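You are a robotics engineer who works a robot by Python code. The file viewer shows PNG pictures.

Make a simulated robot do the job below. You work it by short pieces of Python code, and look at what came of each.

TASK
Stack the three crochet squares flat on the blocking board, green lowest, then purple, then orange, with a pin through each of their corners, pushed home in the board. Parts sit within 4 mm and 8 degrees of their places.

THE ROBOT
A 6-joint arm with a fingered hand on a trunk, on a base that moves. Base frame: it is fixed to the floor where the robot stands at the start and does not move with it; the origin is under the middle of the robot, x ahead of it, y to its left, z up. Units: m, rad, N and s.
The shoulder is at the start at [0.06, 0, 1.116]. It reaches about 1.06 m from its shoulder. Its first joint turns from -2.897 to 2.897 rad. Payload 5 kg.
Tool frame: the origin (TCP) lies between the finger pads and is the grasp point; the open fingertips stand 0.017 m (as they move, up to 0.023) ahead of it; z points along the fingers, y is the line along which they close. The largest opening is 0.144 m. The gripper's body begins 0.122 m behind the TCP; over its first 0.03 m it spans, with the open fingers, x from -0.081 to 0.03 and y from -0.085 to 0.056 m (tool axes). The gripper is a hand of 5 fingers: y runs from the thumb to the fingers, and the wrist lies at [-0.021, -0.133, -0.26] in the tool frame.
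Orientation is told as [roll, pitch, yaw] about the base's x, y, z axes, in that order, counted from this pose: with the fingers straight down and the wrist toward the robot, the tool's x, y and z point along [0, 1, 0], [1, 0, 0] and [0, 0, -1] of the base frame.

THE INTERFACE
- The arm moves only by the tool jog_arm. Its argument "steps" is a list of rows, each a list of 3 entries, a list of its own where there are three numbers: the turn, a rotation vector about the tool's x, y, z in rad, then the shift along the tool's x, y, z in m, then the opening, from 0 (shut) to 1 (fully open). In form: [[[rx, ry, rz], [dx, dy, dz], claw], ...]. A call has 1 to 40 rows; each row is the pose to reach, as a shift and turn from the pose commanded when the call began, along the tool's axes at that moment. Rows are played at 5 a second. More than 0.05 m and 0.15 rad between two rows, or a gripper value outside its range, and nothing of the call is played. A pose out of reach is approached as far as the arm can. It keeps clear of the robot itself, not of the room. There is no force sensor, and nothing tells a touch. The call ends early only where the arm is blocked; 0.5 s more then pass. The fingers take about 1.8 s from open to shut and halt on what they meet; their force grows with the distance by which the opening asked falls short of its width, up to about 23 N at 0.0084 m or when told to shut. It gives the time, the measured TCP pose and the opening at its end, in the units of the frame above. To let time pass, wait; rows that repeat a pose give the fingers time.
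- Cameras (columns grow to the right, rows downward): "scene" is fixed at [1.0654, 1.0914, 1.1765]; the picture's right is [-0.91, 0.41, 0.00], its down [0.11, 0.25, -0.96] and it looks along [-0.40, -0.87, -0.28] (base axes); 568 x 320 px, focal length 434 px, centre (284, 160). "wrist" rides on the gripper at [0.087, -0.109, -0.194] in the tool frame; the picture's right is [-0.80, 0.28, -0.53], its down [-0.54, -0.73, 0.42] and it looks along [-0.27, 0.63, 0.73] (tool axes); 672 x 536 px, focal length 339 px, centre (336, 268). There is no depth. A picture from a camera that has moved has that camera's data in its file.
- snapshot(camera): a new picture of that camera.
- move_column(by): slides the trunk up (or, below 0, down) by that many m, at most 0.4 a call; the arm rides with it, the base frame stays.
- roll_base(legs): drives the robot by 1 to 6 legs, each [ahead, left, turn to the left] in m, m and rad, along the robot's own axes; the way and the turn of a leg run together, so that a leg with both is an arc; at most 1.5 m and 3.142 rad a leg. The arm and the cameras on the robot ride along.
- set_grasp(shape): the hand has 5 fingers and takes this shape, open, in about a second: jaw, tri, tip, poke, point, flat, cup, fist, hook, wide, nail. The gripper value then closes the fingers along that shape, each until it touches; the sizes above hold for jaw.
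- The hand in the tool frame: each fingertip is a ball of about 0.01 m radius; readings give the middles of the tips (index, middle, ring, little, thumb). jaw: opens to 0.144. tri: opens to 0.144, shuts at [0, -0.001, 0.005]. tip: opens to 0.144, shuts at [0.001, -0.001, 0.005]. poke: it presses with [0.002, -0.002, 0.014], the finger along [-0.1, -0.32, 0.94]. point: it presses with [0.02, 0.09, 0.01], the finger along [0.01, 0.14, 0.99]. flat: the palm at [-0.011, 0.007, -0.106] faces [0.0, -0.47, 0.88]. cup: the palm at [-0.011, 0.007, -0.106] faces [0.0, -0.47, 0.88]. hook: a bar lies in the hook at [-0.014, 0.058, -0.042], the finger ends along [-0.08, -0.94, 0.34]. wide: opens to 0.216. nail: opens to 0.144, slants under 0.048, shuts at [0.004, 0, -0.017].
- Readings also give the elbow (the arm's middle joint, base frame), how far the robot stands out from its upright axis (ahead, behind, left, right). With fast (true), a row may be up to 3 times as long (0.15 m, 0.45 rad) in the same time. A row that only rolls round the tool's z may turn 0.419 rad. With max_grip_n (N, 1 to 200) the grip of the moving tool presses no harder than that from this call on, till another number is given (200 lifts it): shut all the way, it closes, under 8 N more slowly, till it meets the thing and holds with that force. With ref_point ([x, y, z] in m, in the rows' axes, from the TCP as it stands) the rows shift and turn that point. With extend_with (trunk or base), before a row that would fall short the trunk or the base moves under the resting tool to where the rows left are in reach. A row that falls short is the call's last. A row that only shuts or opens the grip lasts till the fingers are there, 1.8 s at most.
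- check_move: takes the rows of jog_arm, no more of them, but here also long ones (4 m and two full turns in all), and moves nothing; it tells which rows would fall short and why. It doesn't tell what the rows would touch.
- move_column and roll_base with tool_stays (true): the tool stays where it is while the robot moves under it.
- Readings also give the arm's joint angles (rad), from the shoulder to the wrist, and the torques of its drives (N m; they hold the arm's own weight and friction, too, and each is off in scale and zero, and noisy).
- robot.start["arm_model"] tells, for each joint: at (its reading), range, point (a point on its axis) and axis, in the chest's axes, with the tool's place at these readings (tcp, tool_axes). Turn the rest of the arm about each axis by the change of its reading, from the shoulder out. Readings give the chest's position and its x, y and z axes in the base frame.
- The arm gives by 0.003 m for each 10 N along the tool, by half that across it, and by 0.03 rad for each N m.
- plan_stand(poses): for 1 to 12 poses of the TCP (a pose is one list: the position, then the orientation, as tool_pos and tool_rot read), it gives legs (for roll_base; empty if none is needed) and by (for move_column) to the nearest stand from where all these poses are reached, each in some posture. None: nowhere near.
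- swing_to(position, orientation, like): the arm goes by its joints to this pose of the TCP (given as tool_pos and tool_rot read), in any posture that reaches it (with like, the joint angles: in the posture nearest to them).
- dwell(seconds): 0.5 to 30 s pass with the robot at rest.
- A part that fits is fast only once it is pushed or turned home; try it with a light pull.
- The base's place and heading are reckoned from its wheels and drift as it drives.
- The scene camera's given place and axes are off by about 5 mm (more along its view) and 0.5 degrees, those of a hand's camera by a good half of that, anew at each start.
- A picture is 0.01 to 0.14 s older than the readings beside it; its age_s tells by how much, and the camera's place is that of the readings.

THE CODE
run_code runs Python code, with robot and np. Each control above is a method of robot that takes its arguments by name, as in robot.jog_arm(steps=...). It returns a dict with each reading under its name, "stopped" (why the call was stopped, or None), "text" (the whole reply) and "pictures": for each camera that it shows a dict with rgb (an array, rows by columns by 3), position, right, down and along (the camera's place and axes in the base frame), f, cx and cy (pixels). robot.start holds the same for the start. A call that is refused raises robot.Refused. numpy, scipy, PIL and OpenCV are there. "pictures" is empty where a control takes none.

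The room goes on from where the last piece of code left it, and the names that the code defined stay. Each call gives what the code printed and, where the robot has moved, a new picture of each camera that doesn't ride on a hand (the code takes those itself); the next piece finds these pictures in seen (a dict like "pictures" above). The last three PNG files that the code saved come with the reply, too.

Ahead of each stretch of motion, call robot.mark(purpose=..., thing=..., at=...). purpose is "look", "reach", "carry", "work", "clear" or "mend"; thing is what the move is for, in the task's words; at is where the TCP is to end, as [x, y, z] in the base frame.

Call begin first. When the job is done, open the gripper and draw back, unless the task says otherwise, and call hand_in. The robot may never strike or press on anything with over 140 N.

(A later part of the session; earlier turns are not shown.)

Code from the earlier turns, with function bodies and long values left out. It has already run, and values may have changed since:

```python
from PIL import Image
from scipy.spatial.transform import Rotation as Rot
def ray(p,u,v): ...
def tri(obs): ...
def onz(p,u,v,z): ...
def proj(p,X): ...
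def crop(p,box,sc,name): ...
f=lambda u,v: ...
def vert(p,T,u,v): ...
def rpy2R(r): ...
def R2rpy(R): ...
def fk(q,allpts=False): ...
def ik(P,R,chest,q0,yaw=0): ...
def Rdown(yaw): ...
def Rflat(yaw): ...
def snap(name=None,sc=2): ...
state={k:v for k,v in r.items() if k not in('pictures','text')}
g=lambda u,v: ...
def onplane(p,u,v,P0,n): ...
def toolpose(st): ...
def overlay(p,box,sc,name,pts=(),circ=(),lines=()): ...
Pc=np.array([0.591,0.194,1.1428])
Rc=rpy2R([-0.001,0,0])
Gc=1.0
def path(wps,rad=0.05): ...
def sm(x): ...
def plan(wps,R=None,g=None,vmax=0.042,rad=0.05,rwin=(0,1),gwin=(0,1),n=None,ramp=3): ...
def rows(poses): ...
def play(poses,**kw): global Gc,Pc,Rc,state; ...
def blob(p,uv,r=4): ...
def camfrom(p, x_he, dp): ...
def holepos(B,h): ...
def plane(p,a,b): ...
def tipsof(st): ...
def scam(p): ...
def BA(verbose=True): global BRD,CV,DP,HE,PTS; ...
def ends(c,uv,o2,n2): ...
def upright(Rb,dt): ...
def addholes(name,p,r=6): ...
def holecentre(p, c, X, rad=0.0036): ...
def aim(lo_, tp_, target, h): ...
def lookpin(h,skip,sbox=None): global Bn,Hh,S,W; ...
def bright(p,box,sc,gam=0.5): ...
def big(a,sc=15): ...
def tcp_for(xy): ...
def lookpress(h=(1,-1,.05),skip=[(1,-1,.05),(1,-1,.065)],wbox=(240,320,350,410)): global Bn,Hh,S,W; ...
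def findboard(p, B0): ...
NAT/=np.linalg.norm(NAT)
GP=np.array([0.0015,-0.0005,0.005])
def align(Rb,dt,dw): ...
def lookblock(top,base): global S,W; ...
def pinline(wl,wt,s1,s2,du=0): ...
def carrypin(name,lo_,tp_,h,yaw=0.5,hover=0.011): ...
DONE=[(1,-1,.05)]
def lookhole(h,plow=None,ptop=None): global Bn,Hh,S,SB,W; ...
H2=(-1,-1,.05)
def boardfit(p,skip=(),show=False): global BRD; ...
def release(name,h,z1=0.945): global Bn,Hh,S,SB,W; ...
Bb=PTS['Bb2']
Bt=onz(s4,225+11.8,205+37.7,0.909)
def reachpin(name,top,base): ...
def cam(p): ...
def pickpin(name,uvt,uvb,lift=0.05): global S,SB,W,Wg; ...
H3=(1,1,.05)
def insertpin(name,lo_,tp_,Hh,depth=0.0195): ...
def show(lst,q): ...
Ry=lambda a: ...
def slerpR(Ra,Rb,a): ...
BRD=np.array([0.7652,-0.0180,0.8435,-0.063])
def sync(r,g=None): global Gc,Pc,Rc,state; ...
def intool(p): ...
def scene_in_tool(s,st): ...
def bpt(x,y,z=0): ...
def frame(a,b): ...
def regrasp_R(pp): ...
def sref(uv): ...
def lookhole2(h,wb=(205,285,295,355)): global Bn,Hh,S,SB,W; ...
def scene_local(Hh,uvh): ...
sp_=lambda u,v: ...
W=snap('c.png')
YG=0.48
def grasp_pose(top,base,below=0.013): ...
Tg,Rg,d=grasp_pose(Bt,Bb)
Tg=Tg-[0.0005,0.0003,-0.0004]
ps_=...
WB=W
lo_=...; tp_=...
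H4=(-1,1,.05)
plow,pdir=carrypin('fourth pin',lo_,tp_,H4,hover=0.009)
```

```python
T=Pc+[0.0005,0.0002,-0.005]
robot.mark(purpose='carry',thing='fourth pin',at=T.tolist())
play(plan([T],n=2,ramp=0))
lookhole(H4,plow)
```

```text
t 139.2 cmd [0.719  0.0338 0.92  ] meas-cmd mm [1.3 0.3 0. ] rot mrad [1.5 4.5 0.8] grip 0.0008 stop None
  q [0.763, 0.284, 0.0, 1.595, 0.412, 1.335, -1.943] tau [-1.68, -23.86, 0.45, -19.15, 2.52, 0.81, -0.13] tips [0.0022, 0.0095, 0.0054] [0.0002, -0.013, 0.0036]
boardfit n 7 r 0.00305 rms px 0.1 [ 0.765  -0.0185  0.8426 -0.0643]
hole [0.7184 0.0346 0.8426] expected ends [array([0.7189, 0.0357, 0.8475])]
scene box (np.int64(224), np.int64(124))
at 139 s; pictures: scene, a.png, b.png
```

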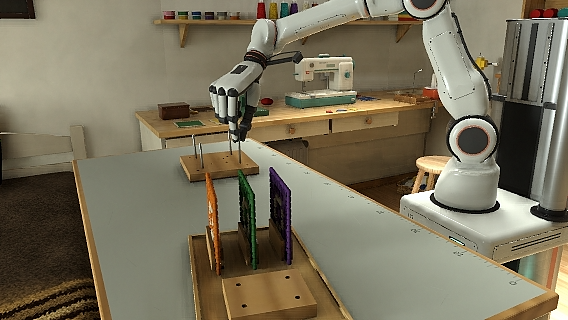

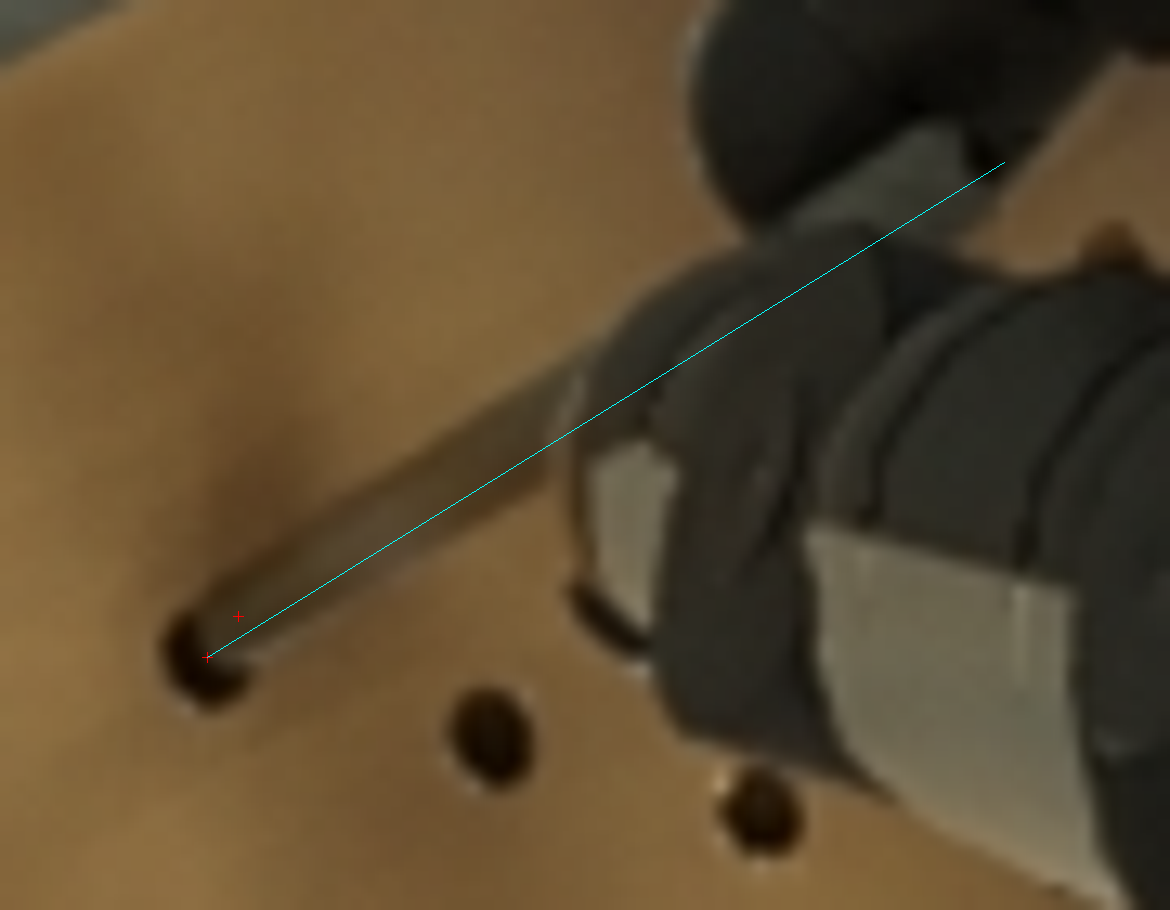

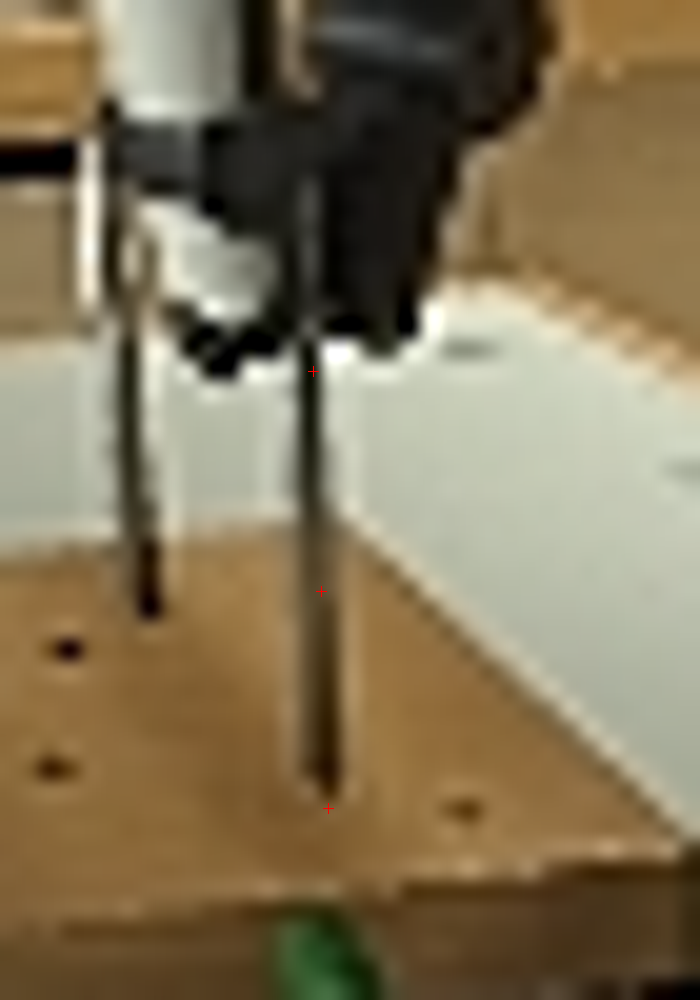

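```python
T=Pc+[-0.0003,-0.0009,0]
robot.mark(purpose='work',thing='fourth pin',at=(T-[0,0,0.006]).tolist())
play([(T-[0,0,z],Rc,0.0) for z in (0.0003,0.002,0.004,0.006)])
lookhole(H4,plow)
```

```text
t 140.4 cmd [0.7187 0.0329 0.914 ] meas-cmd mm [1.  0.9 0.8] rot mrad [0.7 1.8 0.6] grip 0.0008 stop None
  q [0.766, 0.29, 0.0, 1.602, 0.421, 1.325, -1.951] tau [-1.36, -23.68, 0.37, -18.82, 2.38, 0.83, -0.11] tips [0.0022, 0.0095, 0.0054] [0.0002, -0.013, 0.0036]
boardfit n 8 r 0.00322 rms px 0.31 [ 0.7646 -0.017   0.8435 -0.064 ]
hole [0.7179 0.0361 0.8435] expected ends [array([0.7185, 0.0353, 0.8423])]
scene box (np.int64(224), np.int64(124))
at 140 s; pictures: scene, a.png, b.png
```

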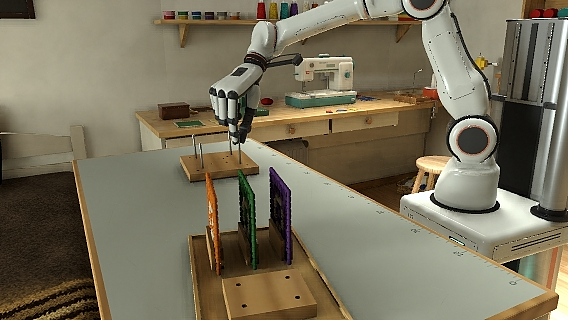

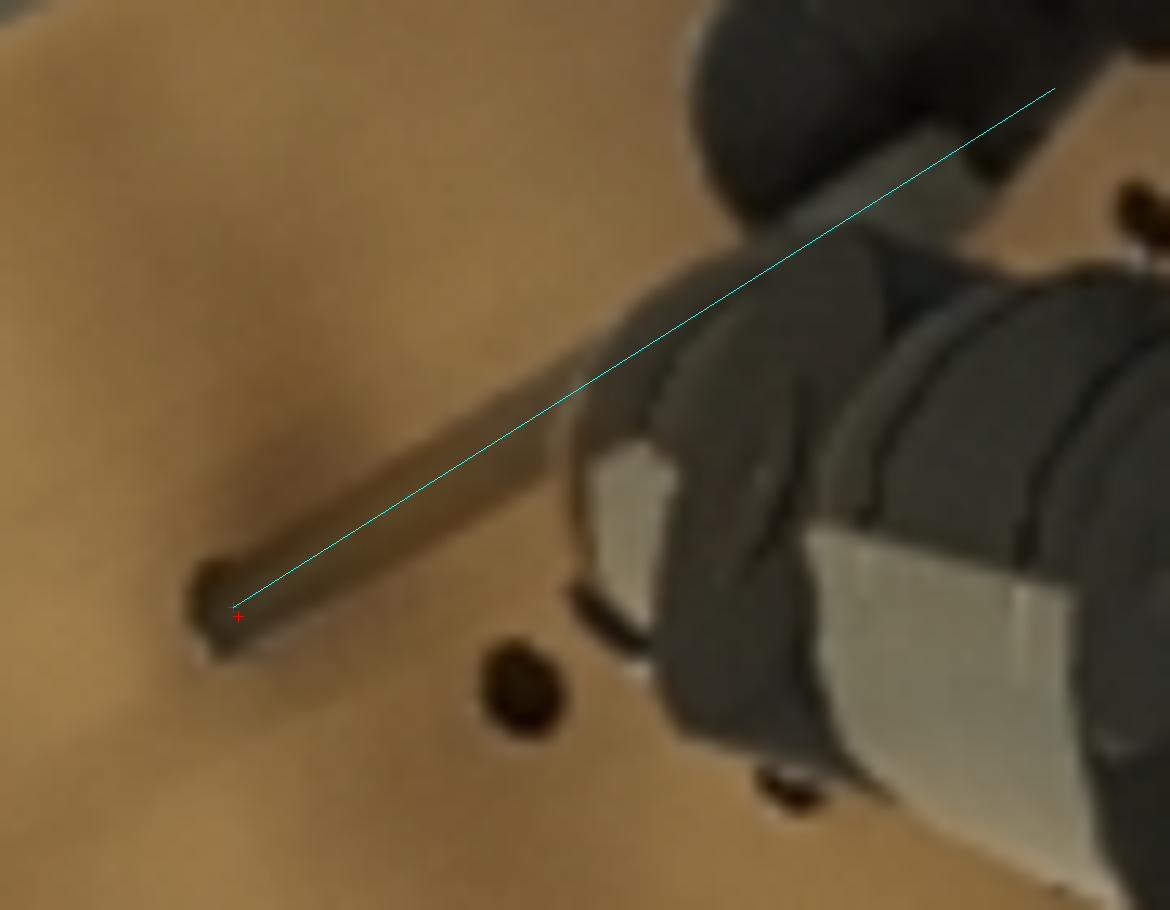

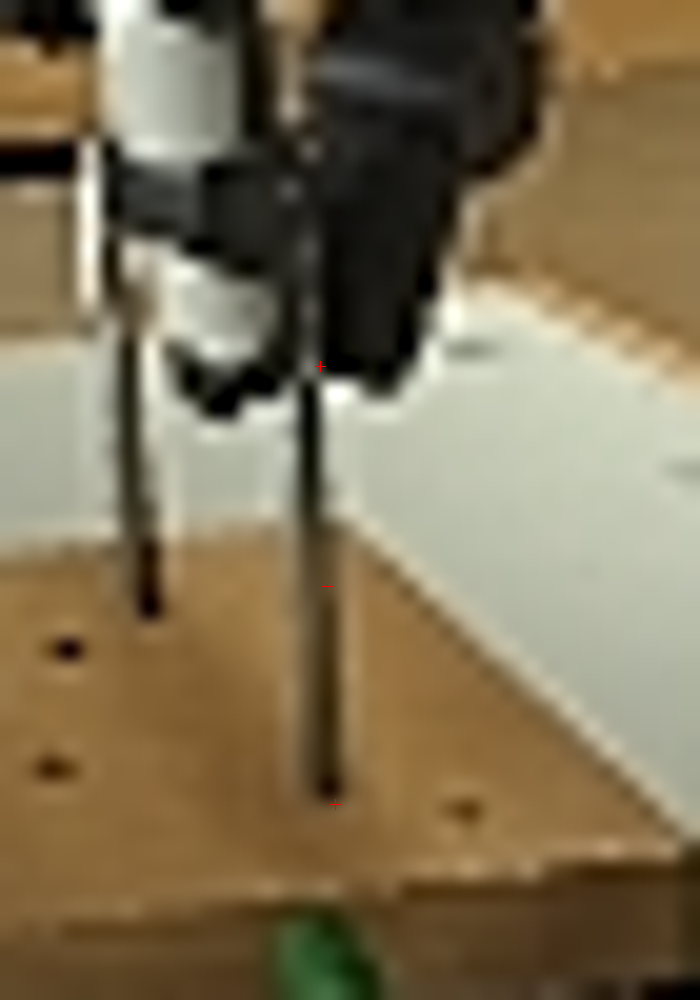

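```python
T=Pc.copy()
robot.mark(purpose='work',thing='fourth pin',at=(T-[0,0,0.0175]).tolist())
play([(T-[0,0,z],Rc,0.0) for z in (0.002,0.006,0.010,0.014,0.016,0.0175)])
T=Pc+[0.002,-0.003,0.002]
robot.mark(purpose='clear',thing='fourth pin',at=[T[0],T[1],0.97])
play([((Pc+T)/2,Rc,0.0),(T,Rc,0.0),(T,Rc,0.14)]+[(np.r_[T[:2],z],Rc,0.2) for z in (0.906,0.925,0.95,0.97)])
DONE.append(H4)
W=snap();S=robot.snapshot(camera='scene')['pictures']['scene']
Bn,_=boardfit(W,skip=DONE)
overlay(cam(W),(230,290,450,536),5,'a.png',lines=[[holepos(Bn,h),holepos(Bn,h)+[0,0,0.065]] for h in DONE])
overlay(scam(S),(180,120,255,180),16,'b.png',pts=[holepos(BRD,h)+[0.001,0,z] for h in DONE for z in (0,.067)])
```

```text
t 141.9 cmd [0.7187 0.0329 0.8965] meas-cmd mm [0.4 0.1 2.6] rot mrad [ 1.2  0.9 -0.4] grip 0.0001 stop None
  q [0.766, 0.302, 0.0, 1.625, 0.443, 1.295, -1.969] tau [-1.93, -20.85, 0.99, -16.75, 1.69, 0.48, -0.18] tips [0.0021, 0.0088, 0.0063] [0.0005, -0.0141, 0.0048]
t 144.8 cmd [0.7207 0.0299 0.97  ] meas-cmd mm [3.3 1.2 0.9] rot mrad [-1.5  1.7 -0.6] grip 0.0256 stop None
  q [0.763, 0.276, 0.0, 1.484, 0.337, 1.442, -1.89] tau [-1.79, -23.83, 0.89, -19.28, 2.53, 0.8, -0.16] tips [0.0001, 0.0239, 0.0057] [0.0003, -0.0245, 0.005]
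boardfit n 8 r 0.0031 rms px 0.07 [ 0.7653 -0.0174  0.8432 -0.0646]
at 145 s; pictures: scene, a.png, b.png
```

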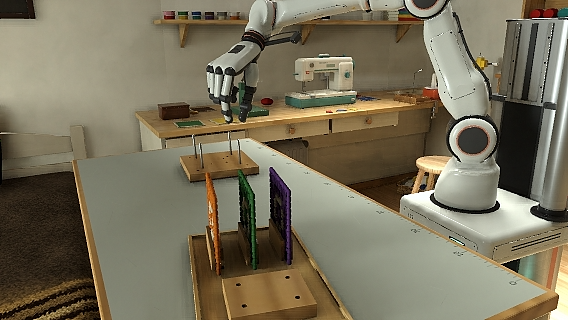

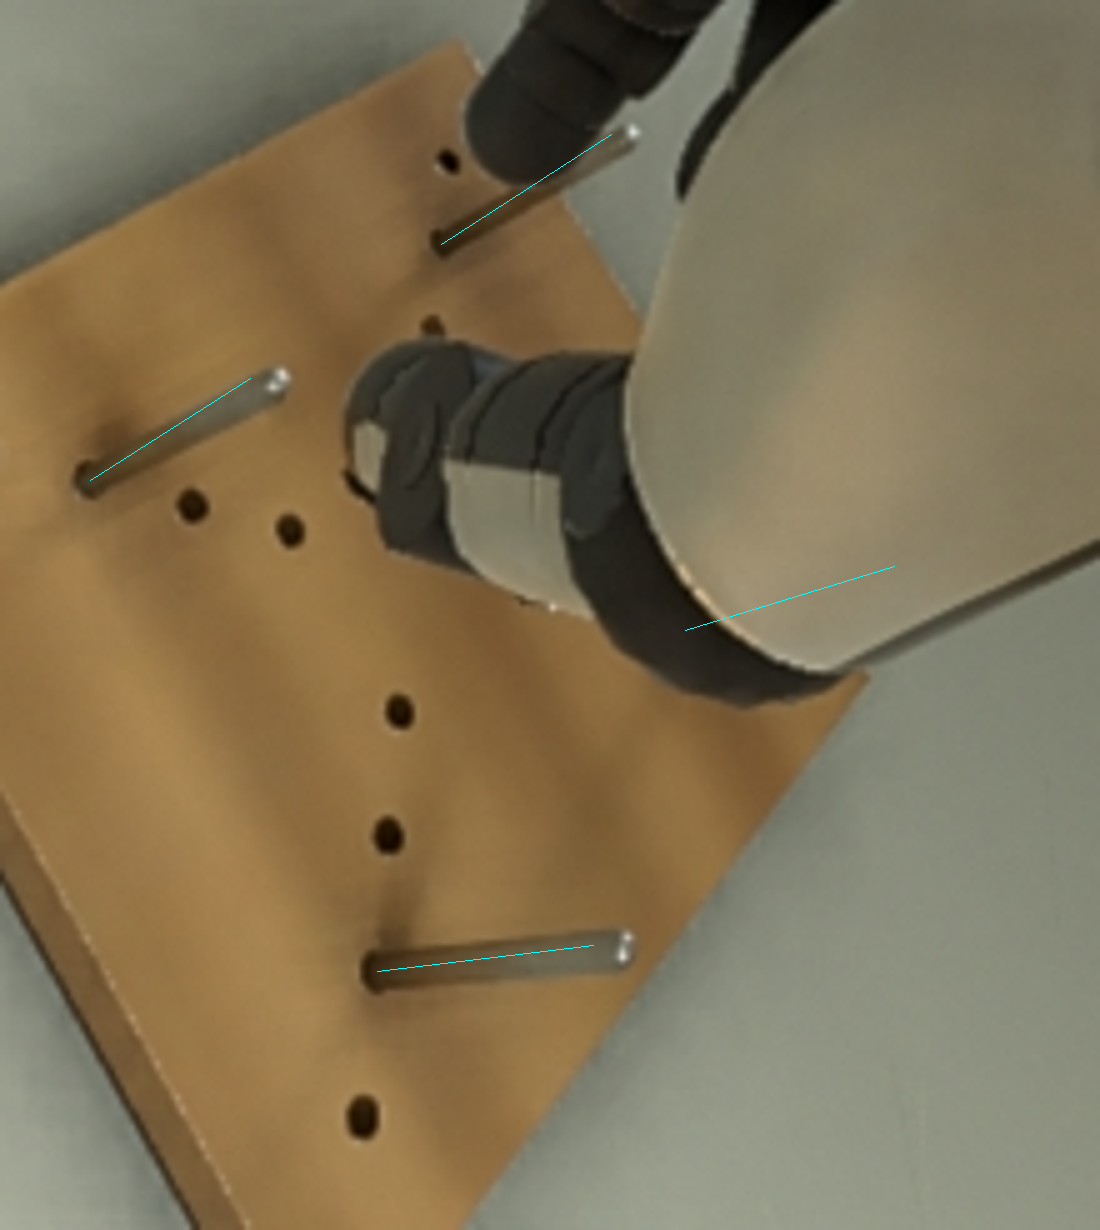

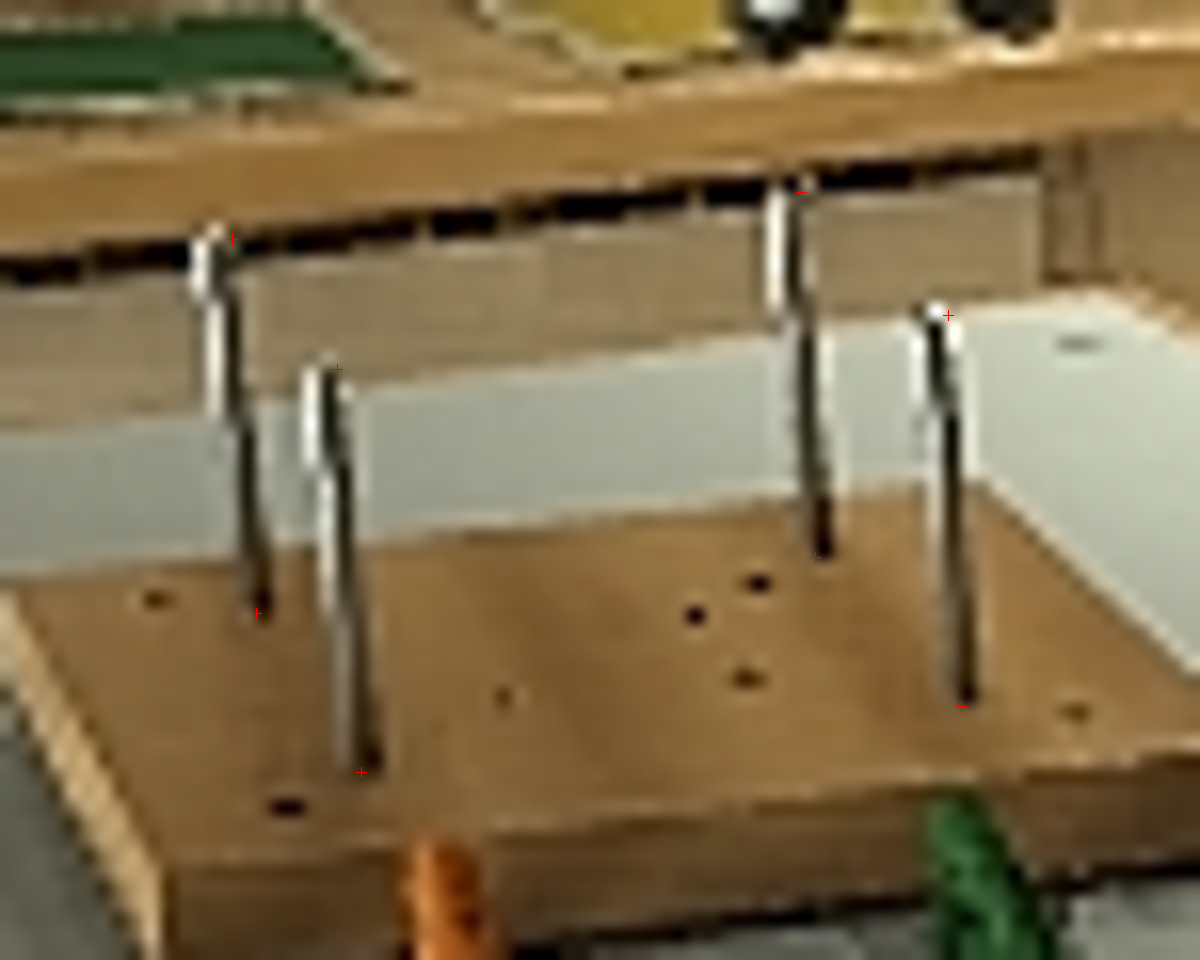

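```python
c=cam(W)
def tob(X,B): return Rot.from_euler('z',-B[3]).apply(X-B[:3])
for h,uv in [(H4,(273,384)),(H3,(625,136)),(H2,(617,949))]:
    print(h,(tob(onz(c,230+uv[0]/5,290+uv[1]/5,Bn[2]+0.065),Bn)*1e3).round(1))
BRD=np.array([0.7648,-0.0179,0.8435,-0.0635])
Image.fromarray(bright(WB,(270,390,540,536),5,0.6)).save('a.png')
crop(S,(200,160,300,280),9,'b.png')
robot.mark(purpose='reach',thing='green square',at=[0.854,0.468,0.94])
r=robot.set_grasp(shape='tri');sync(r,1.0)
```

```text
(-1, 1, 0.05) [-47.   47.1  65. ]
(1, 1, 0.05) [52.9 48.  65. ]
(-1, -1, 0.05) [-46.8 -53.2  65. ]
clock: 145.7
tool_pos: [0.7239, 0.0313, 0.9705]
tool_rot: [-0.008, -0.094, 0.503]
grip_width: 0.136
shape: tri
fingertips: [[0.0113, 0.0812, 0.0046], [-0.0128, 0.0736, 0.0056], [-0.0363, -0.0098, -0.0786], [-0.0511, -0.0123, -0.0885], [-0.0007, -0.0822, 0.0034]]
joint angles: [0.763, 0.276, 0.0, 1.484, 0.339, 1.443, -1.892]
joint torques: [-1.25, -23.95, 1.09, -19.45, 2.47, 0.81, -0.14]
elbow: [0.2976, 0.2251, 1.2567]
trunk travel left (down, up): [-0.335, 0.255]
robot x, y, heading: [0.1418, 0.3146, 0.002]
stands out: [0.683, 0.319, 0.319, 0.436]
chest position: [0.1399, 0.3154, 0.9271]
chest axes: [[1.0, 0.0023, -0.0008], [-0.0023, 1.0, 0.0005], [0.0008, -0.0005, 1.0]]
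at 146 s; pictures: scene, a.png, b.png
```

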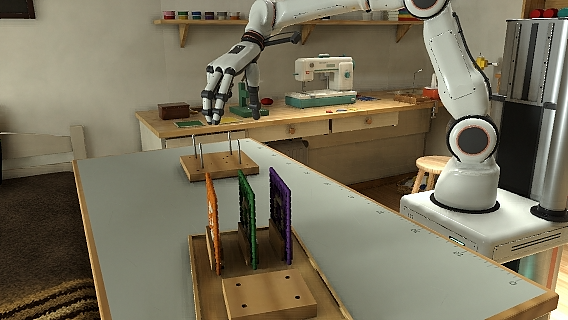

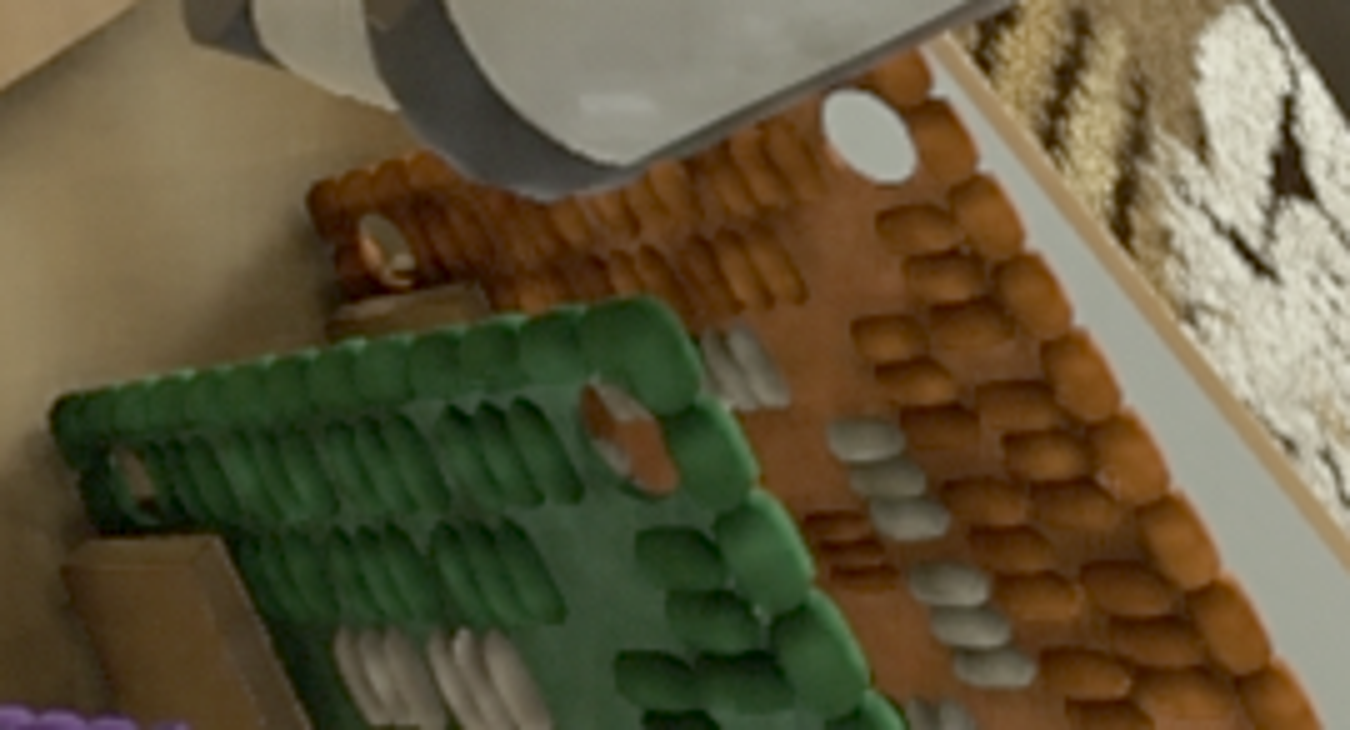

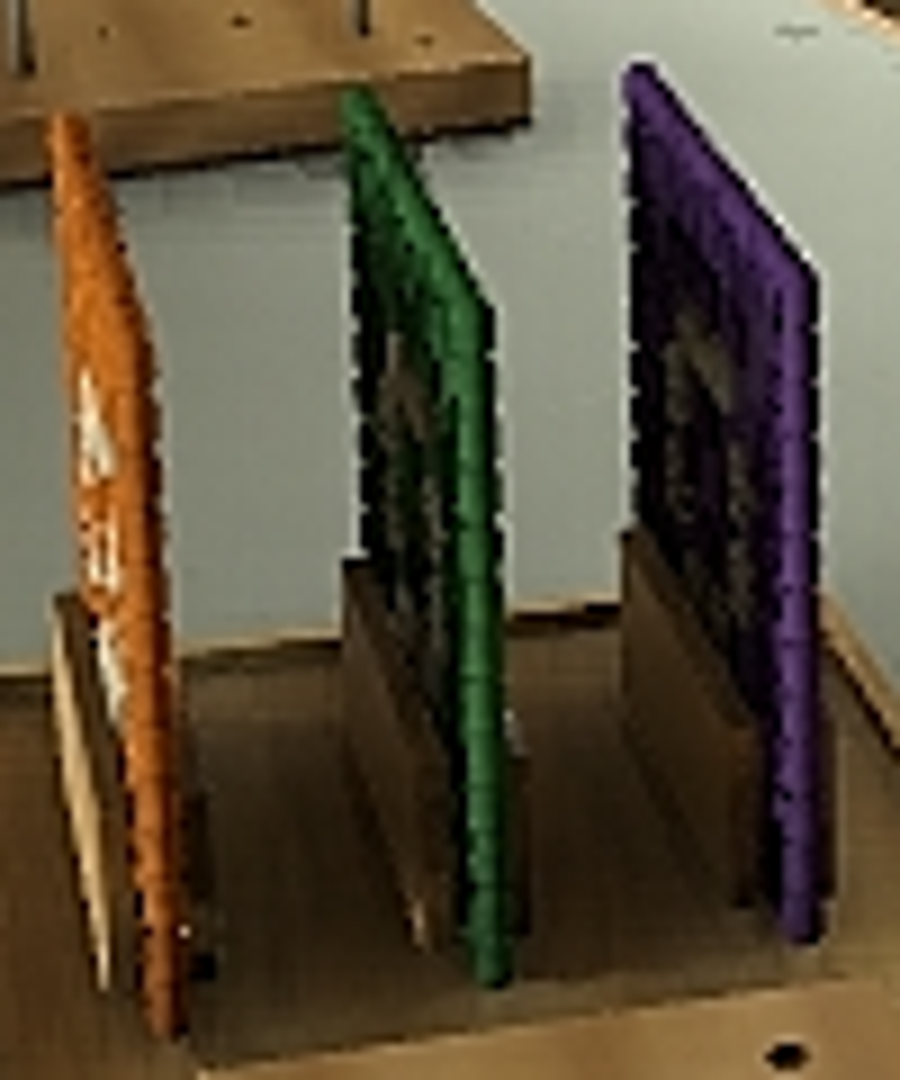

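```python
print(Pc,Rc,Gc)
S=robot.snapshot(camera='scene')['pictures']['scene']
from PIL import Image
Image.fromarray(S['rgb']).resize((1704,960),Image.LANCZOS).save('s.png')
print({k:v for k,v in state.items() if k not in('pictures','text')})
```

```text
[0.7207 0.0299 0.97  ] [[-0.479   0.8732  0.0902]
 [ 0.8778  0.4776  0.0374]
 [-0.0105  0.0971 -0.9952]] 1.0
{'stopped': None, 'clock': 145.7, 'tool_pos': [0.7239, 0.0313, 0.9705], 'tool_rot': [-0.008, -0.094, 0.503], 'grip_width': 0.136, 'shape': 'tri', 'fingertips': [[0.0113, 0.0812, 0.0046], [-0.0128, 0.0736, 0.0056], [-0.0363, -0.0098, -0.0786], [-0.0511, -0.0123, -0.0885], [-0.0007, -0.0822, 0.0034]], 'joint angles': [0.763, 0.276, 0.0, 1.484, 0.339, 1.443, -1.892], 'joint torques': [-1.25, -23.95, 1.09, -19.45, 2.47, 0.81, -0.14], 'elbow': [0.2976, 0.2251, 1.2567], 'trunk travel left (down, up)': [-0.335, 0.255], 'robot x, y, heading': [0.1418, 0.3146, 0.002], 'stands out': [0.683, 0.319, 0.319, 0.436], 'chest position': [0.1399, 0.3154, 0.9271], 'chest axes': [[1.0, 0.0023, -0.0008], [-0.0023, 1.0, 0.0005], [0.0008, -0.0005, 1.0]]}
at 148 s; pictures: s.png
```

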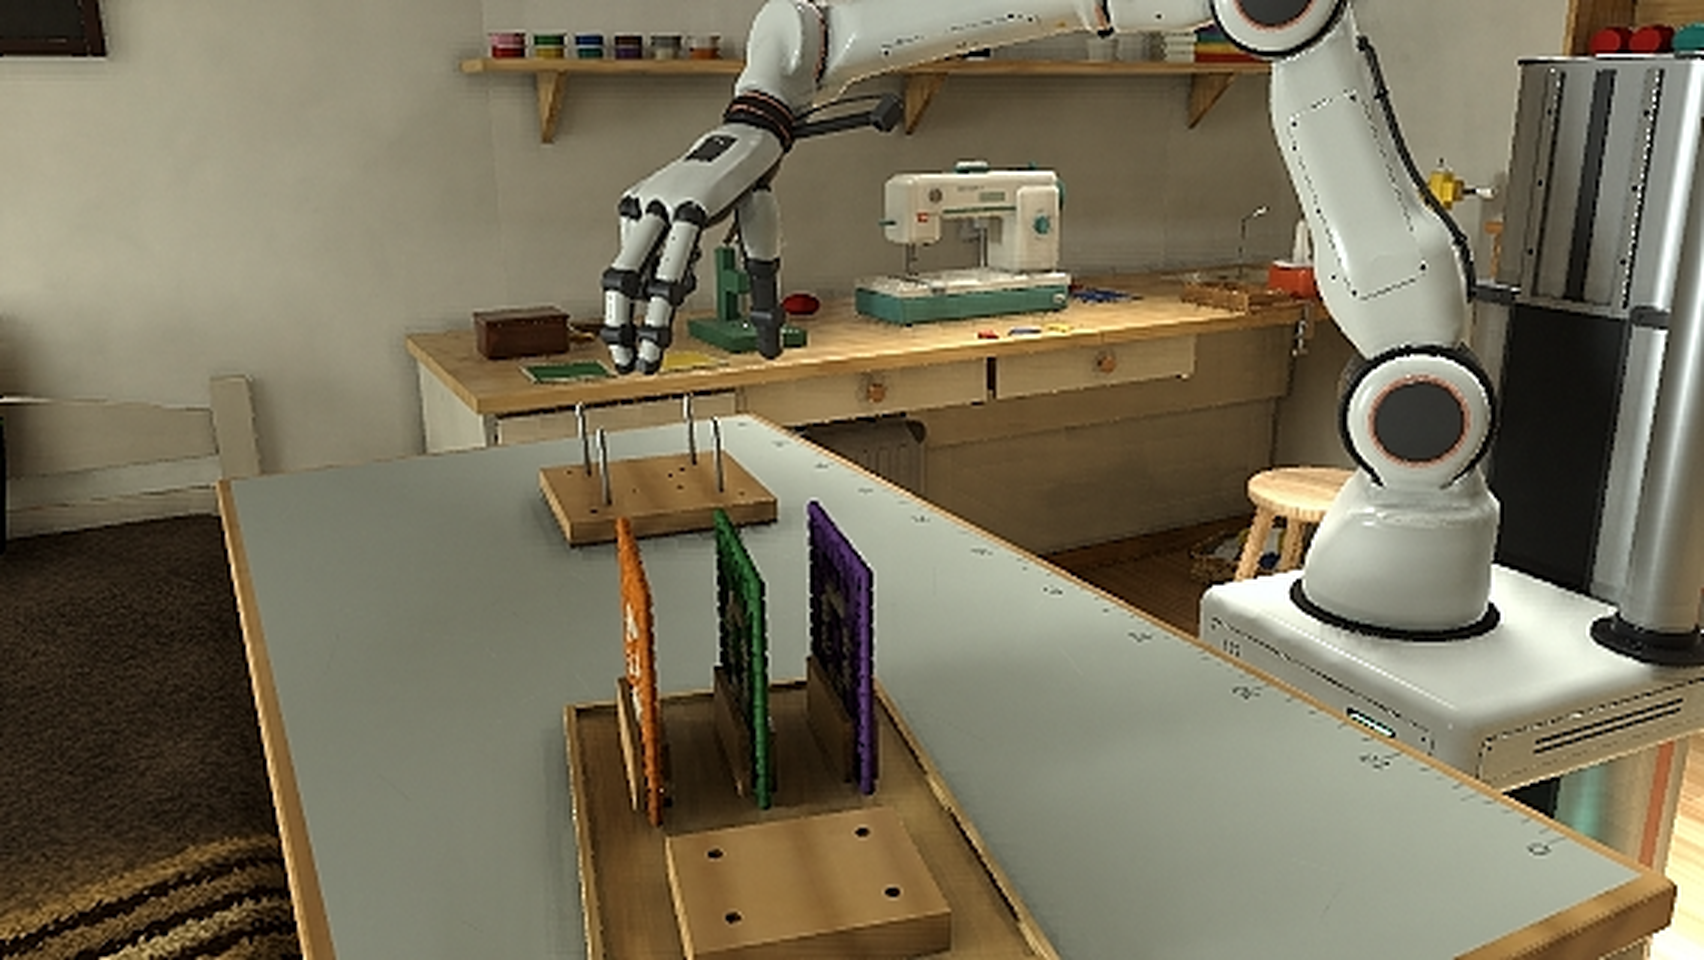

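```python
def Rx(a): return Rot.from_rotvec([a,0,0]).as_matrix()
Rg=Rdown(-0.16)@Rx(-0.09)
tgt=np.array([0.853,0.468,0.988])
ps=plan([np.array([0.80,0.25,1.02]),np.array([0.85,0.455,1.02]),tgt],R=Rg,g=0.22,rad=0.04,rwin=(0,0.85),gwin=(0.05,0.8))
print(len(ps),robot.check_move(steps=rows(ps))['text'])
robot.mark(purpose='reach',thing='green square',at=[0.854,0.468,0.942])
r=play(ps,max_grip_n=15)
print(state['fingertips'])
W=snap('w.png');S=robot.snapshot(camera='scene')['pictures']['scene']
crop(S,(170,100,330,290),6,'s.png')
```

```text
15 every row is in reach
fingertips at the last pose, as now bent (base frame): [[0.936, 0.468, 0.991], [0.933, 0.444, 0.99], [0.831, 0.436, 1.066], [0.826, 0.421, 1.074], [0.772, 0.481, 0.977]]
t 153.8 cmd [0.853 0.468 0.988] meas-cmd mm [-0.4 -1.5 -2.2] rot mrad [0.6 3.9 2. ] grip 0.0309 stop None
  q [-0.298, 0.199, 0.0, 1.541, -0.675, 0.899, 0.442] tau [-0.98, -24.02, 0.33, -21.0, -0.9, -2.14, -0.19] tips [0.0126, 0.0258, 0.0057] [0.0, -0.0264, 0.0039]
[[0.0126, 0.0258, 0.0057], [-0.0122, 0.0266, 0.0047], [-0.035, -0.0095, -0.0796], [-0.0518, -0.0114, -0.0883], [0.0, -0.0264, 0.0039]]
at 154 s; pictures: scene, w.png, s.png
```

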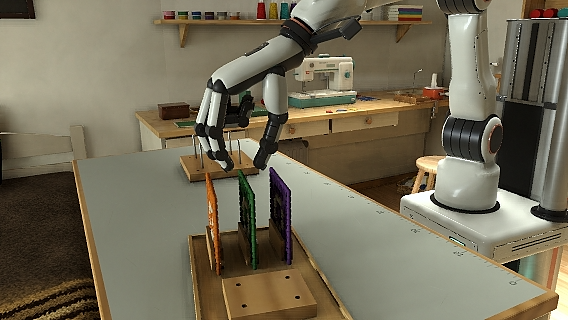

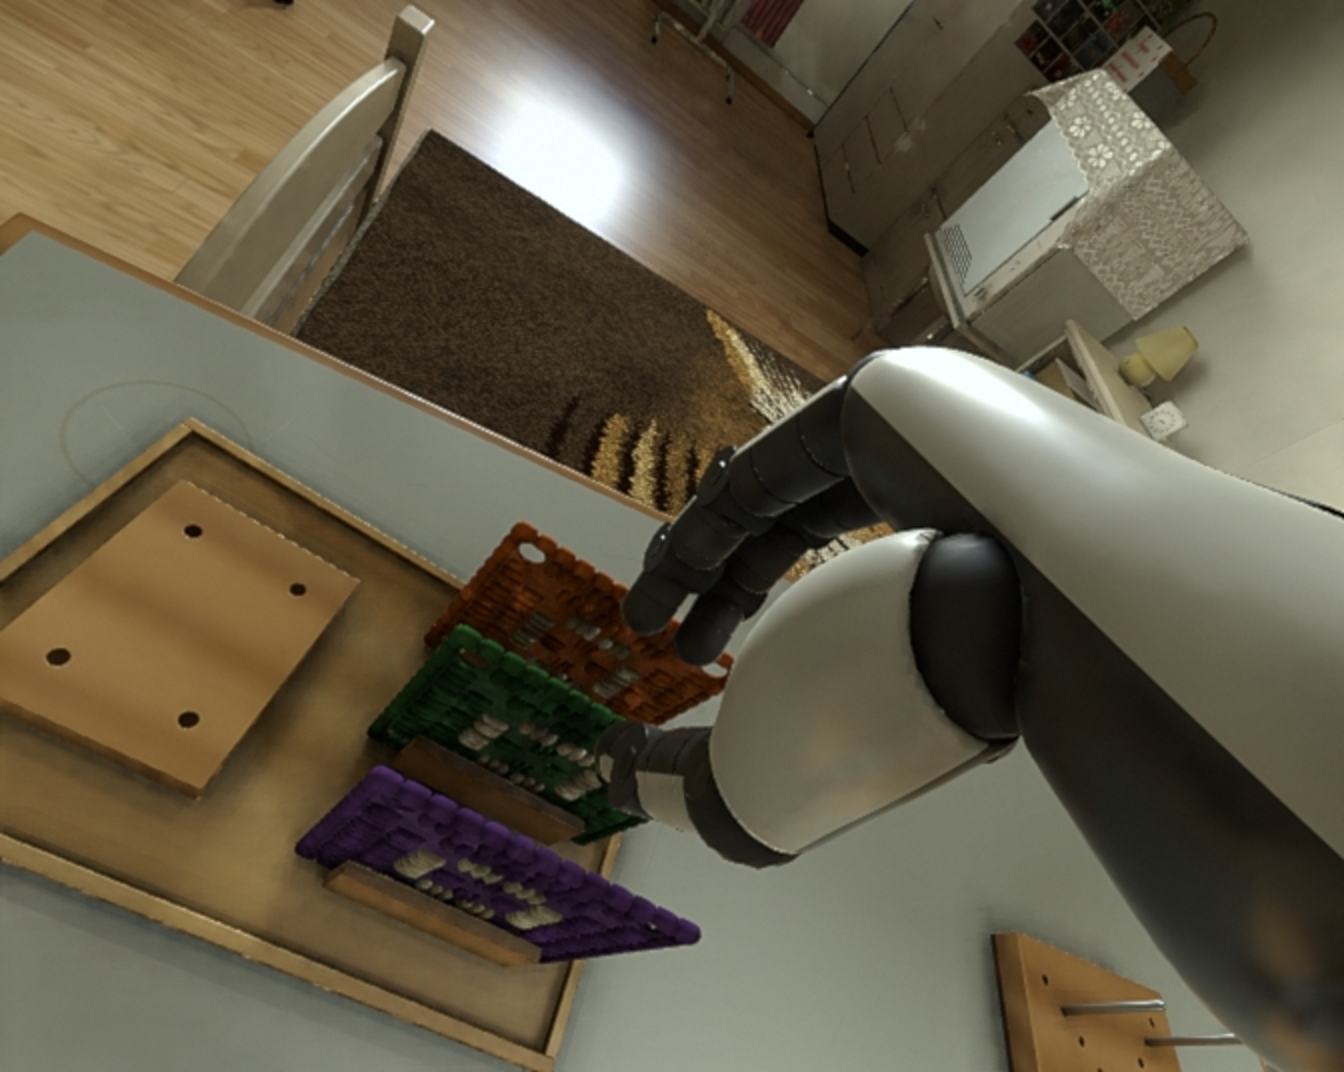

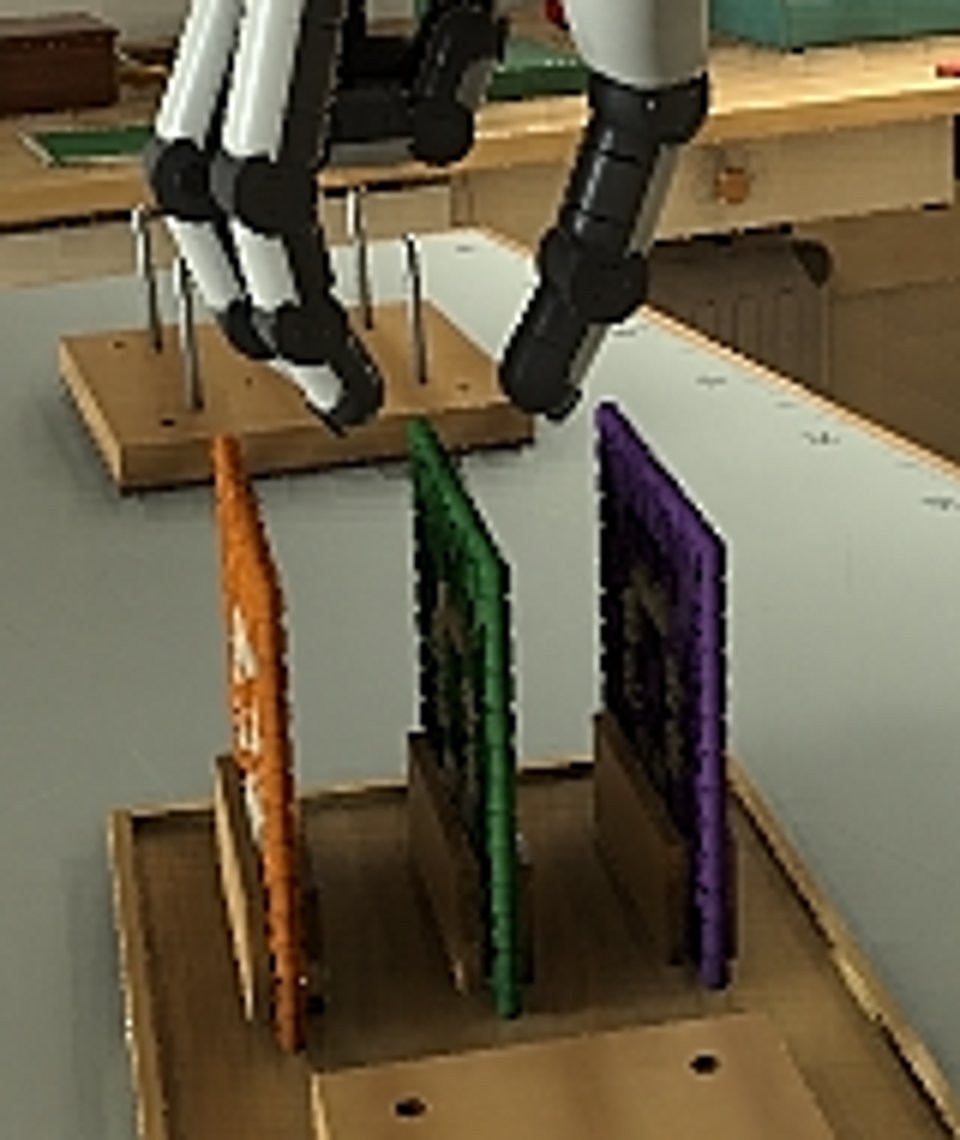

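```python
Image.fromarray(bright(W,(135,245,385,495),5,0.55)).save('w.png')
cW=cam(W);cS=scam(S)
# top corners in scene (crop 170,100 x6)
sc={'o_far':(226,441),'o_near':(274,590),'g_far':(418,423),'g_near':(497,570),'p_far':(607,407),'p_near':(714,548)}
wc={'o_near':(523,528),'g_near':(462,631),'p_near':(380,772),'p_far':(694,935),'o_far':(730,660)}
for k,(u,v) in wc.items():
    us,vs=sc[k];X,res=tri([(cW,u/2,v/2),(cS,170+us/6,100+vs/6)]);print(k,X.round(4),np.round(res,4))
for k,(us,vs) in sc.items(): print(k,onz(cS,170+us/6,100+vs/6,0.948).round(4))
```

```text
o_near [0.9163 0.5195 0.949 ] [0.0005 0.0005]
g_near [0.8626 0.5288 0.9488] [0.0006 0.0006]
p_near [0.8085 0.5381 0.9494] [0.0003 0.0003]
p_far [0.7874 0.4193 0.9497] [0.001 0.001]
o_far [0.8986 0.411  0.9512] [0.0018 0.0018]
o_far [0.8963 0.3965 0.948 ]
o_near [0.9157 0.516  0.948 ]
g_far [0.8412 0.4035 0.948 ]
g_near [0.8621 0.526  0.948 ]
p_far [0.7854 0.4123 0.948 ]
p_near [0.8071 0.5344 0.948 ]
at 154 s; pictures: w.png
```

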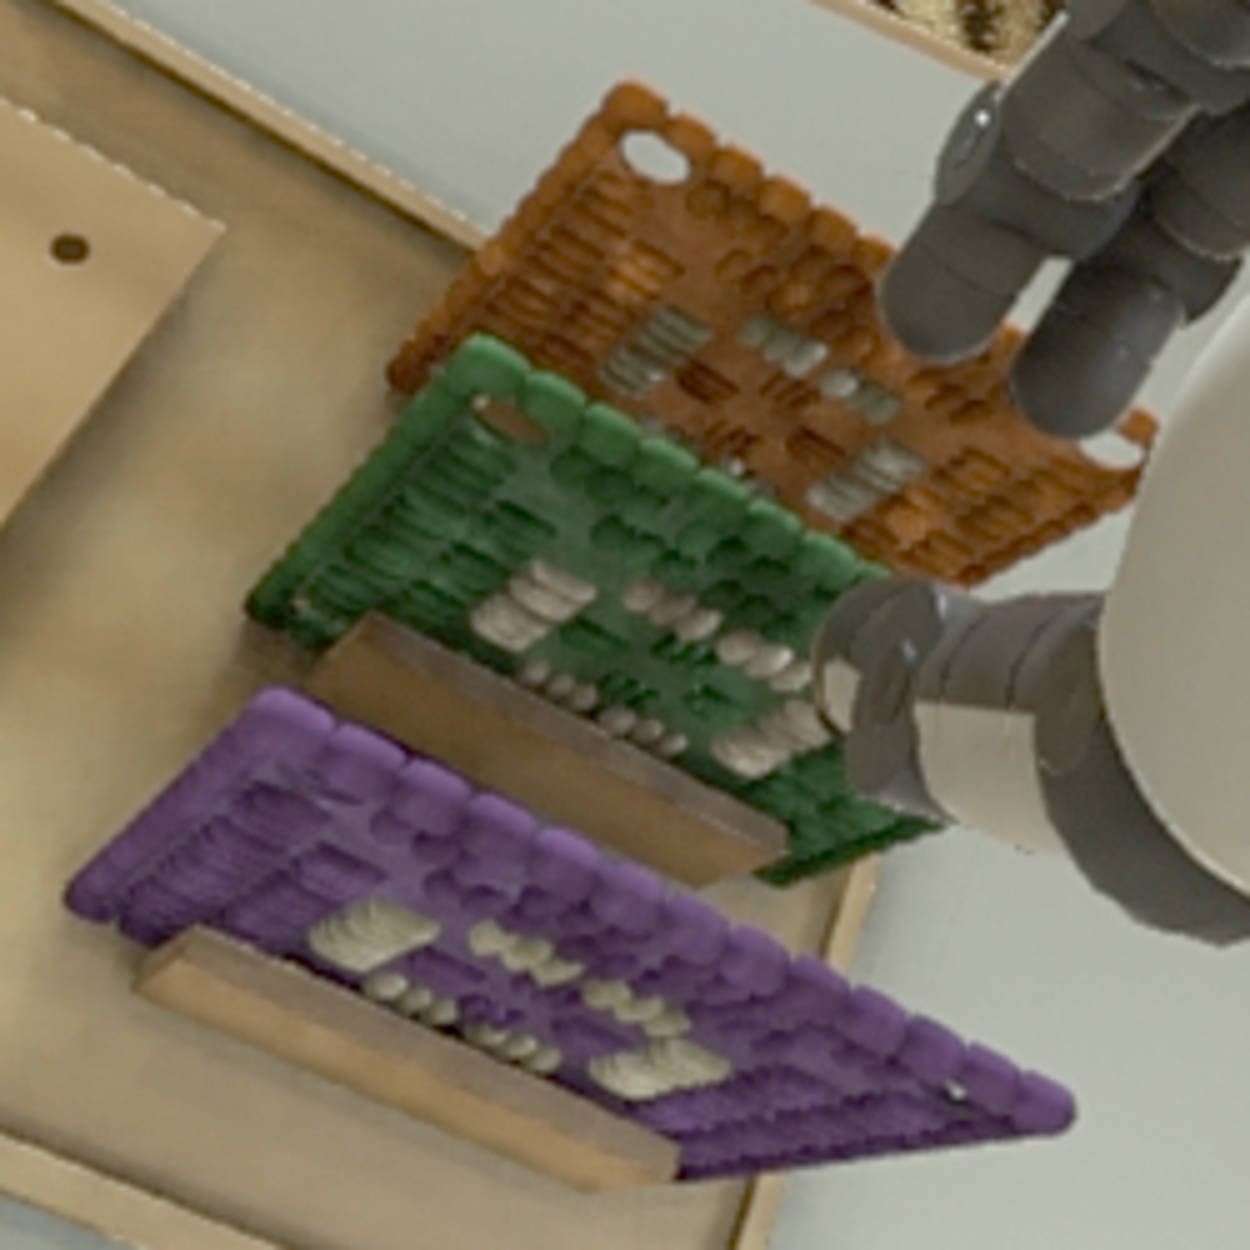

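```python
YS=-0.172
Rg=Rdown(YS)@Rx(-0.09)
tgt=np.array([0.8524,0.4708,0.946])
ps=plan([tgt],R=Rg,g=0.16,vmax=0.02,ramp=1)
ps+= [(tgt,Rg,0.0)]
r=play(ps,max_grip_n=15)
print(state['fingertips'])
W=snap();S=robot.snapshot(camera='scene')['pictures']['scene']
Image.fromarray(bright(W,(160,220,410,470),5,0.55)).save('w.png')
crop(S,(170,130,330,290),6,'s.png')
```

```text
t 157.0 cmd [0.8524 0.4708 0.946 ] meas-cmd mm [ 0.9 -2.3 -0.1] rot mrad [-0.1  5.1  3.9] grip 0.0008 stop None
  q [-0.309, 0.216, 0.0, 1.62, -0.712, 0.81, 0.555] tau [-1.8, -23.64, 0.53, -20.46, -0.97, -1.84, -0.13] tips [0.0125, 0.0085, 0.0054] [-0.0001, -0.013, 0.0042]
[[0.0125, 0.0085, 0.0054], [-0.0126, 0.01, 0.005], [-0.0352, -0.0088, -0.0891], [-0.0511, -0.0091, -0.0976], [-0.0001, -0.013, 0.0042]]
at 157 s; pictures: scene, w.png, s.png
```

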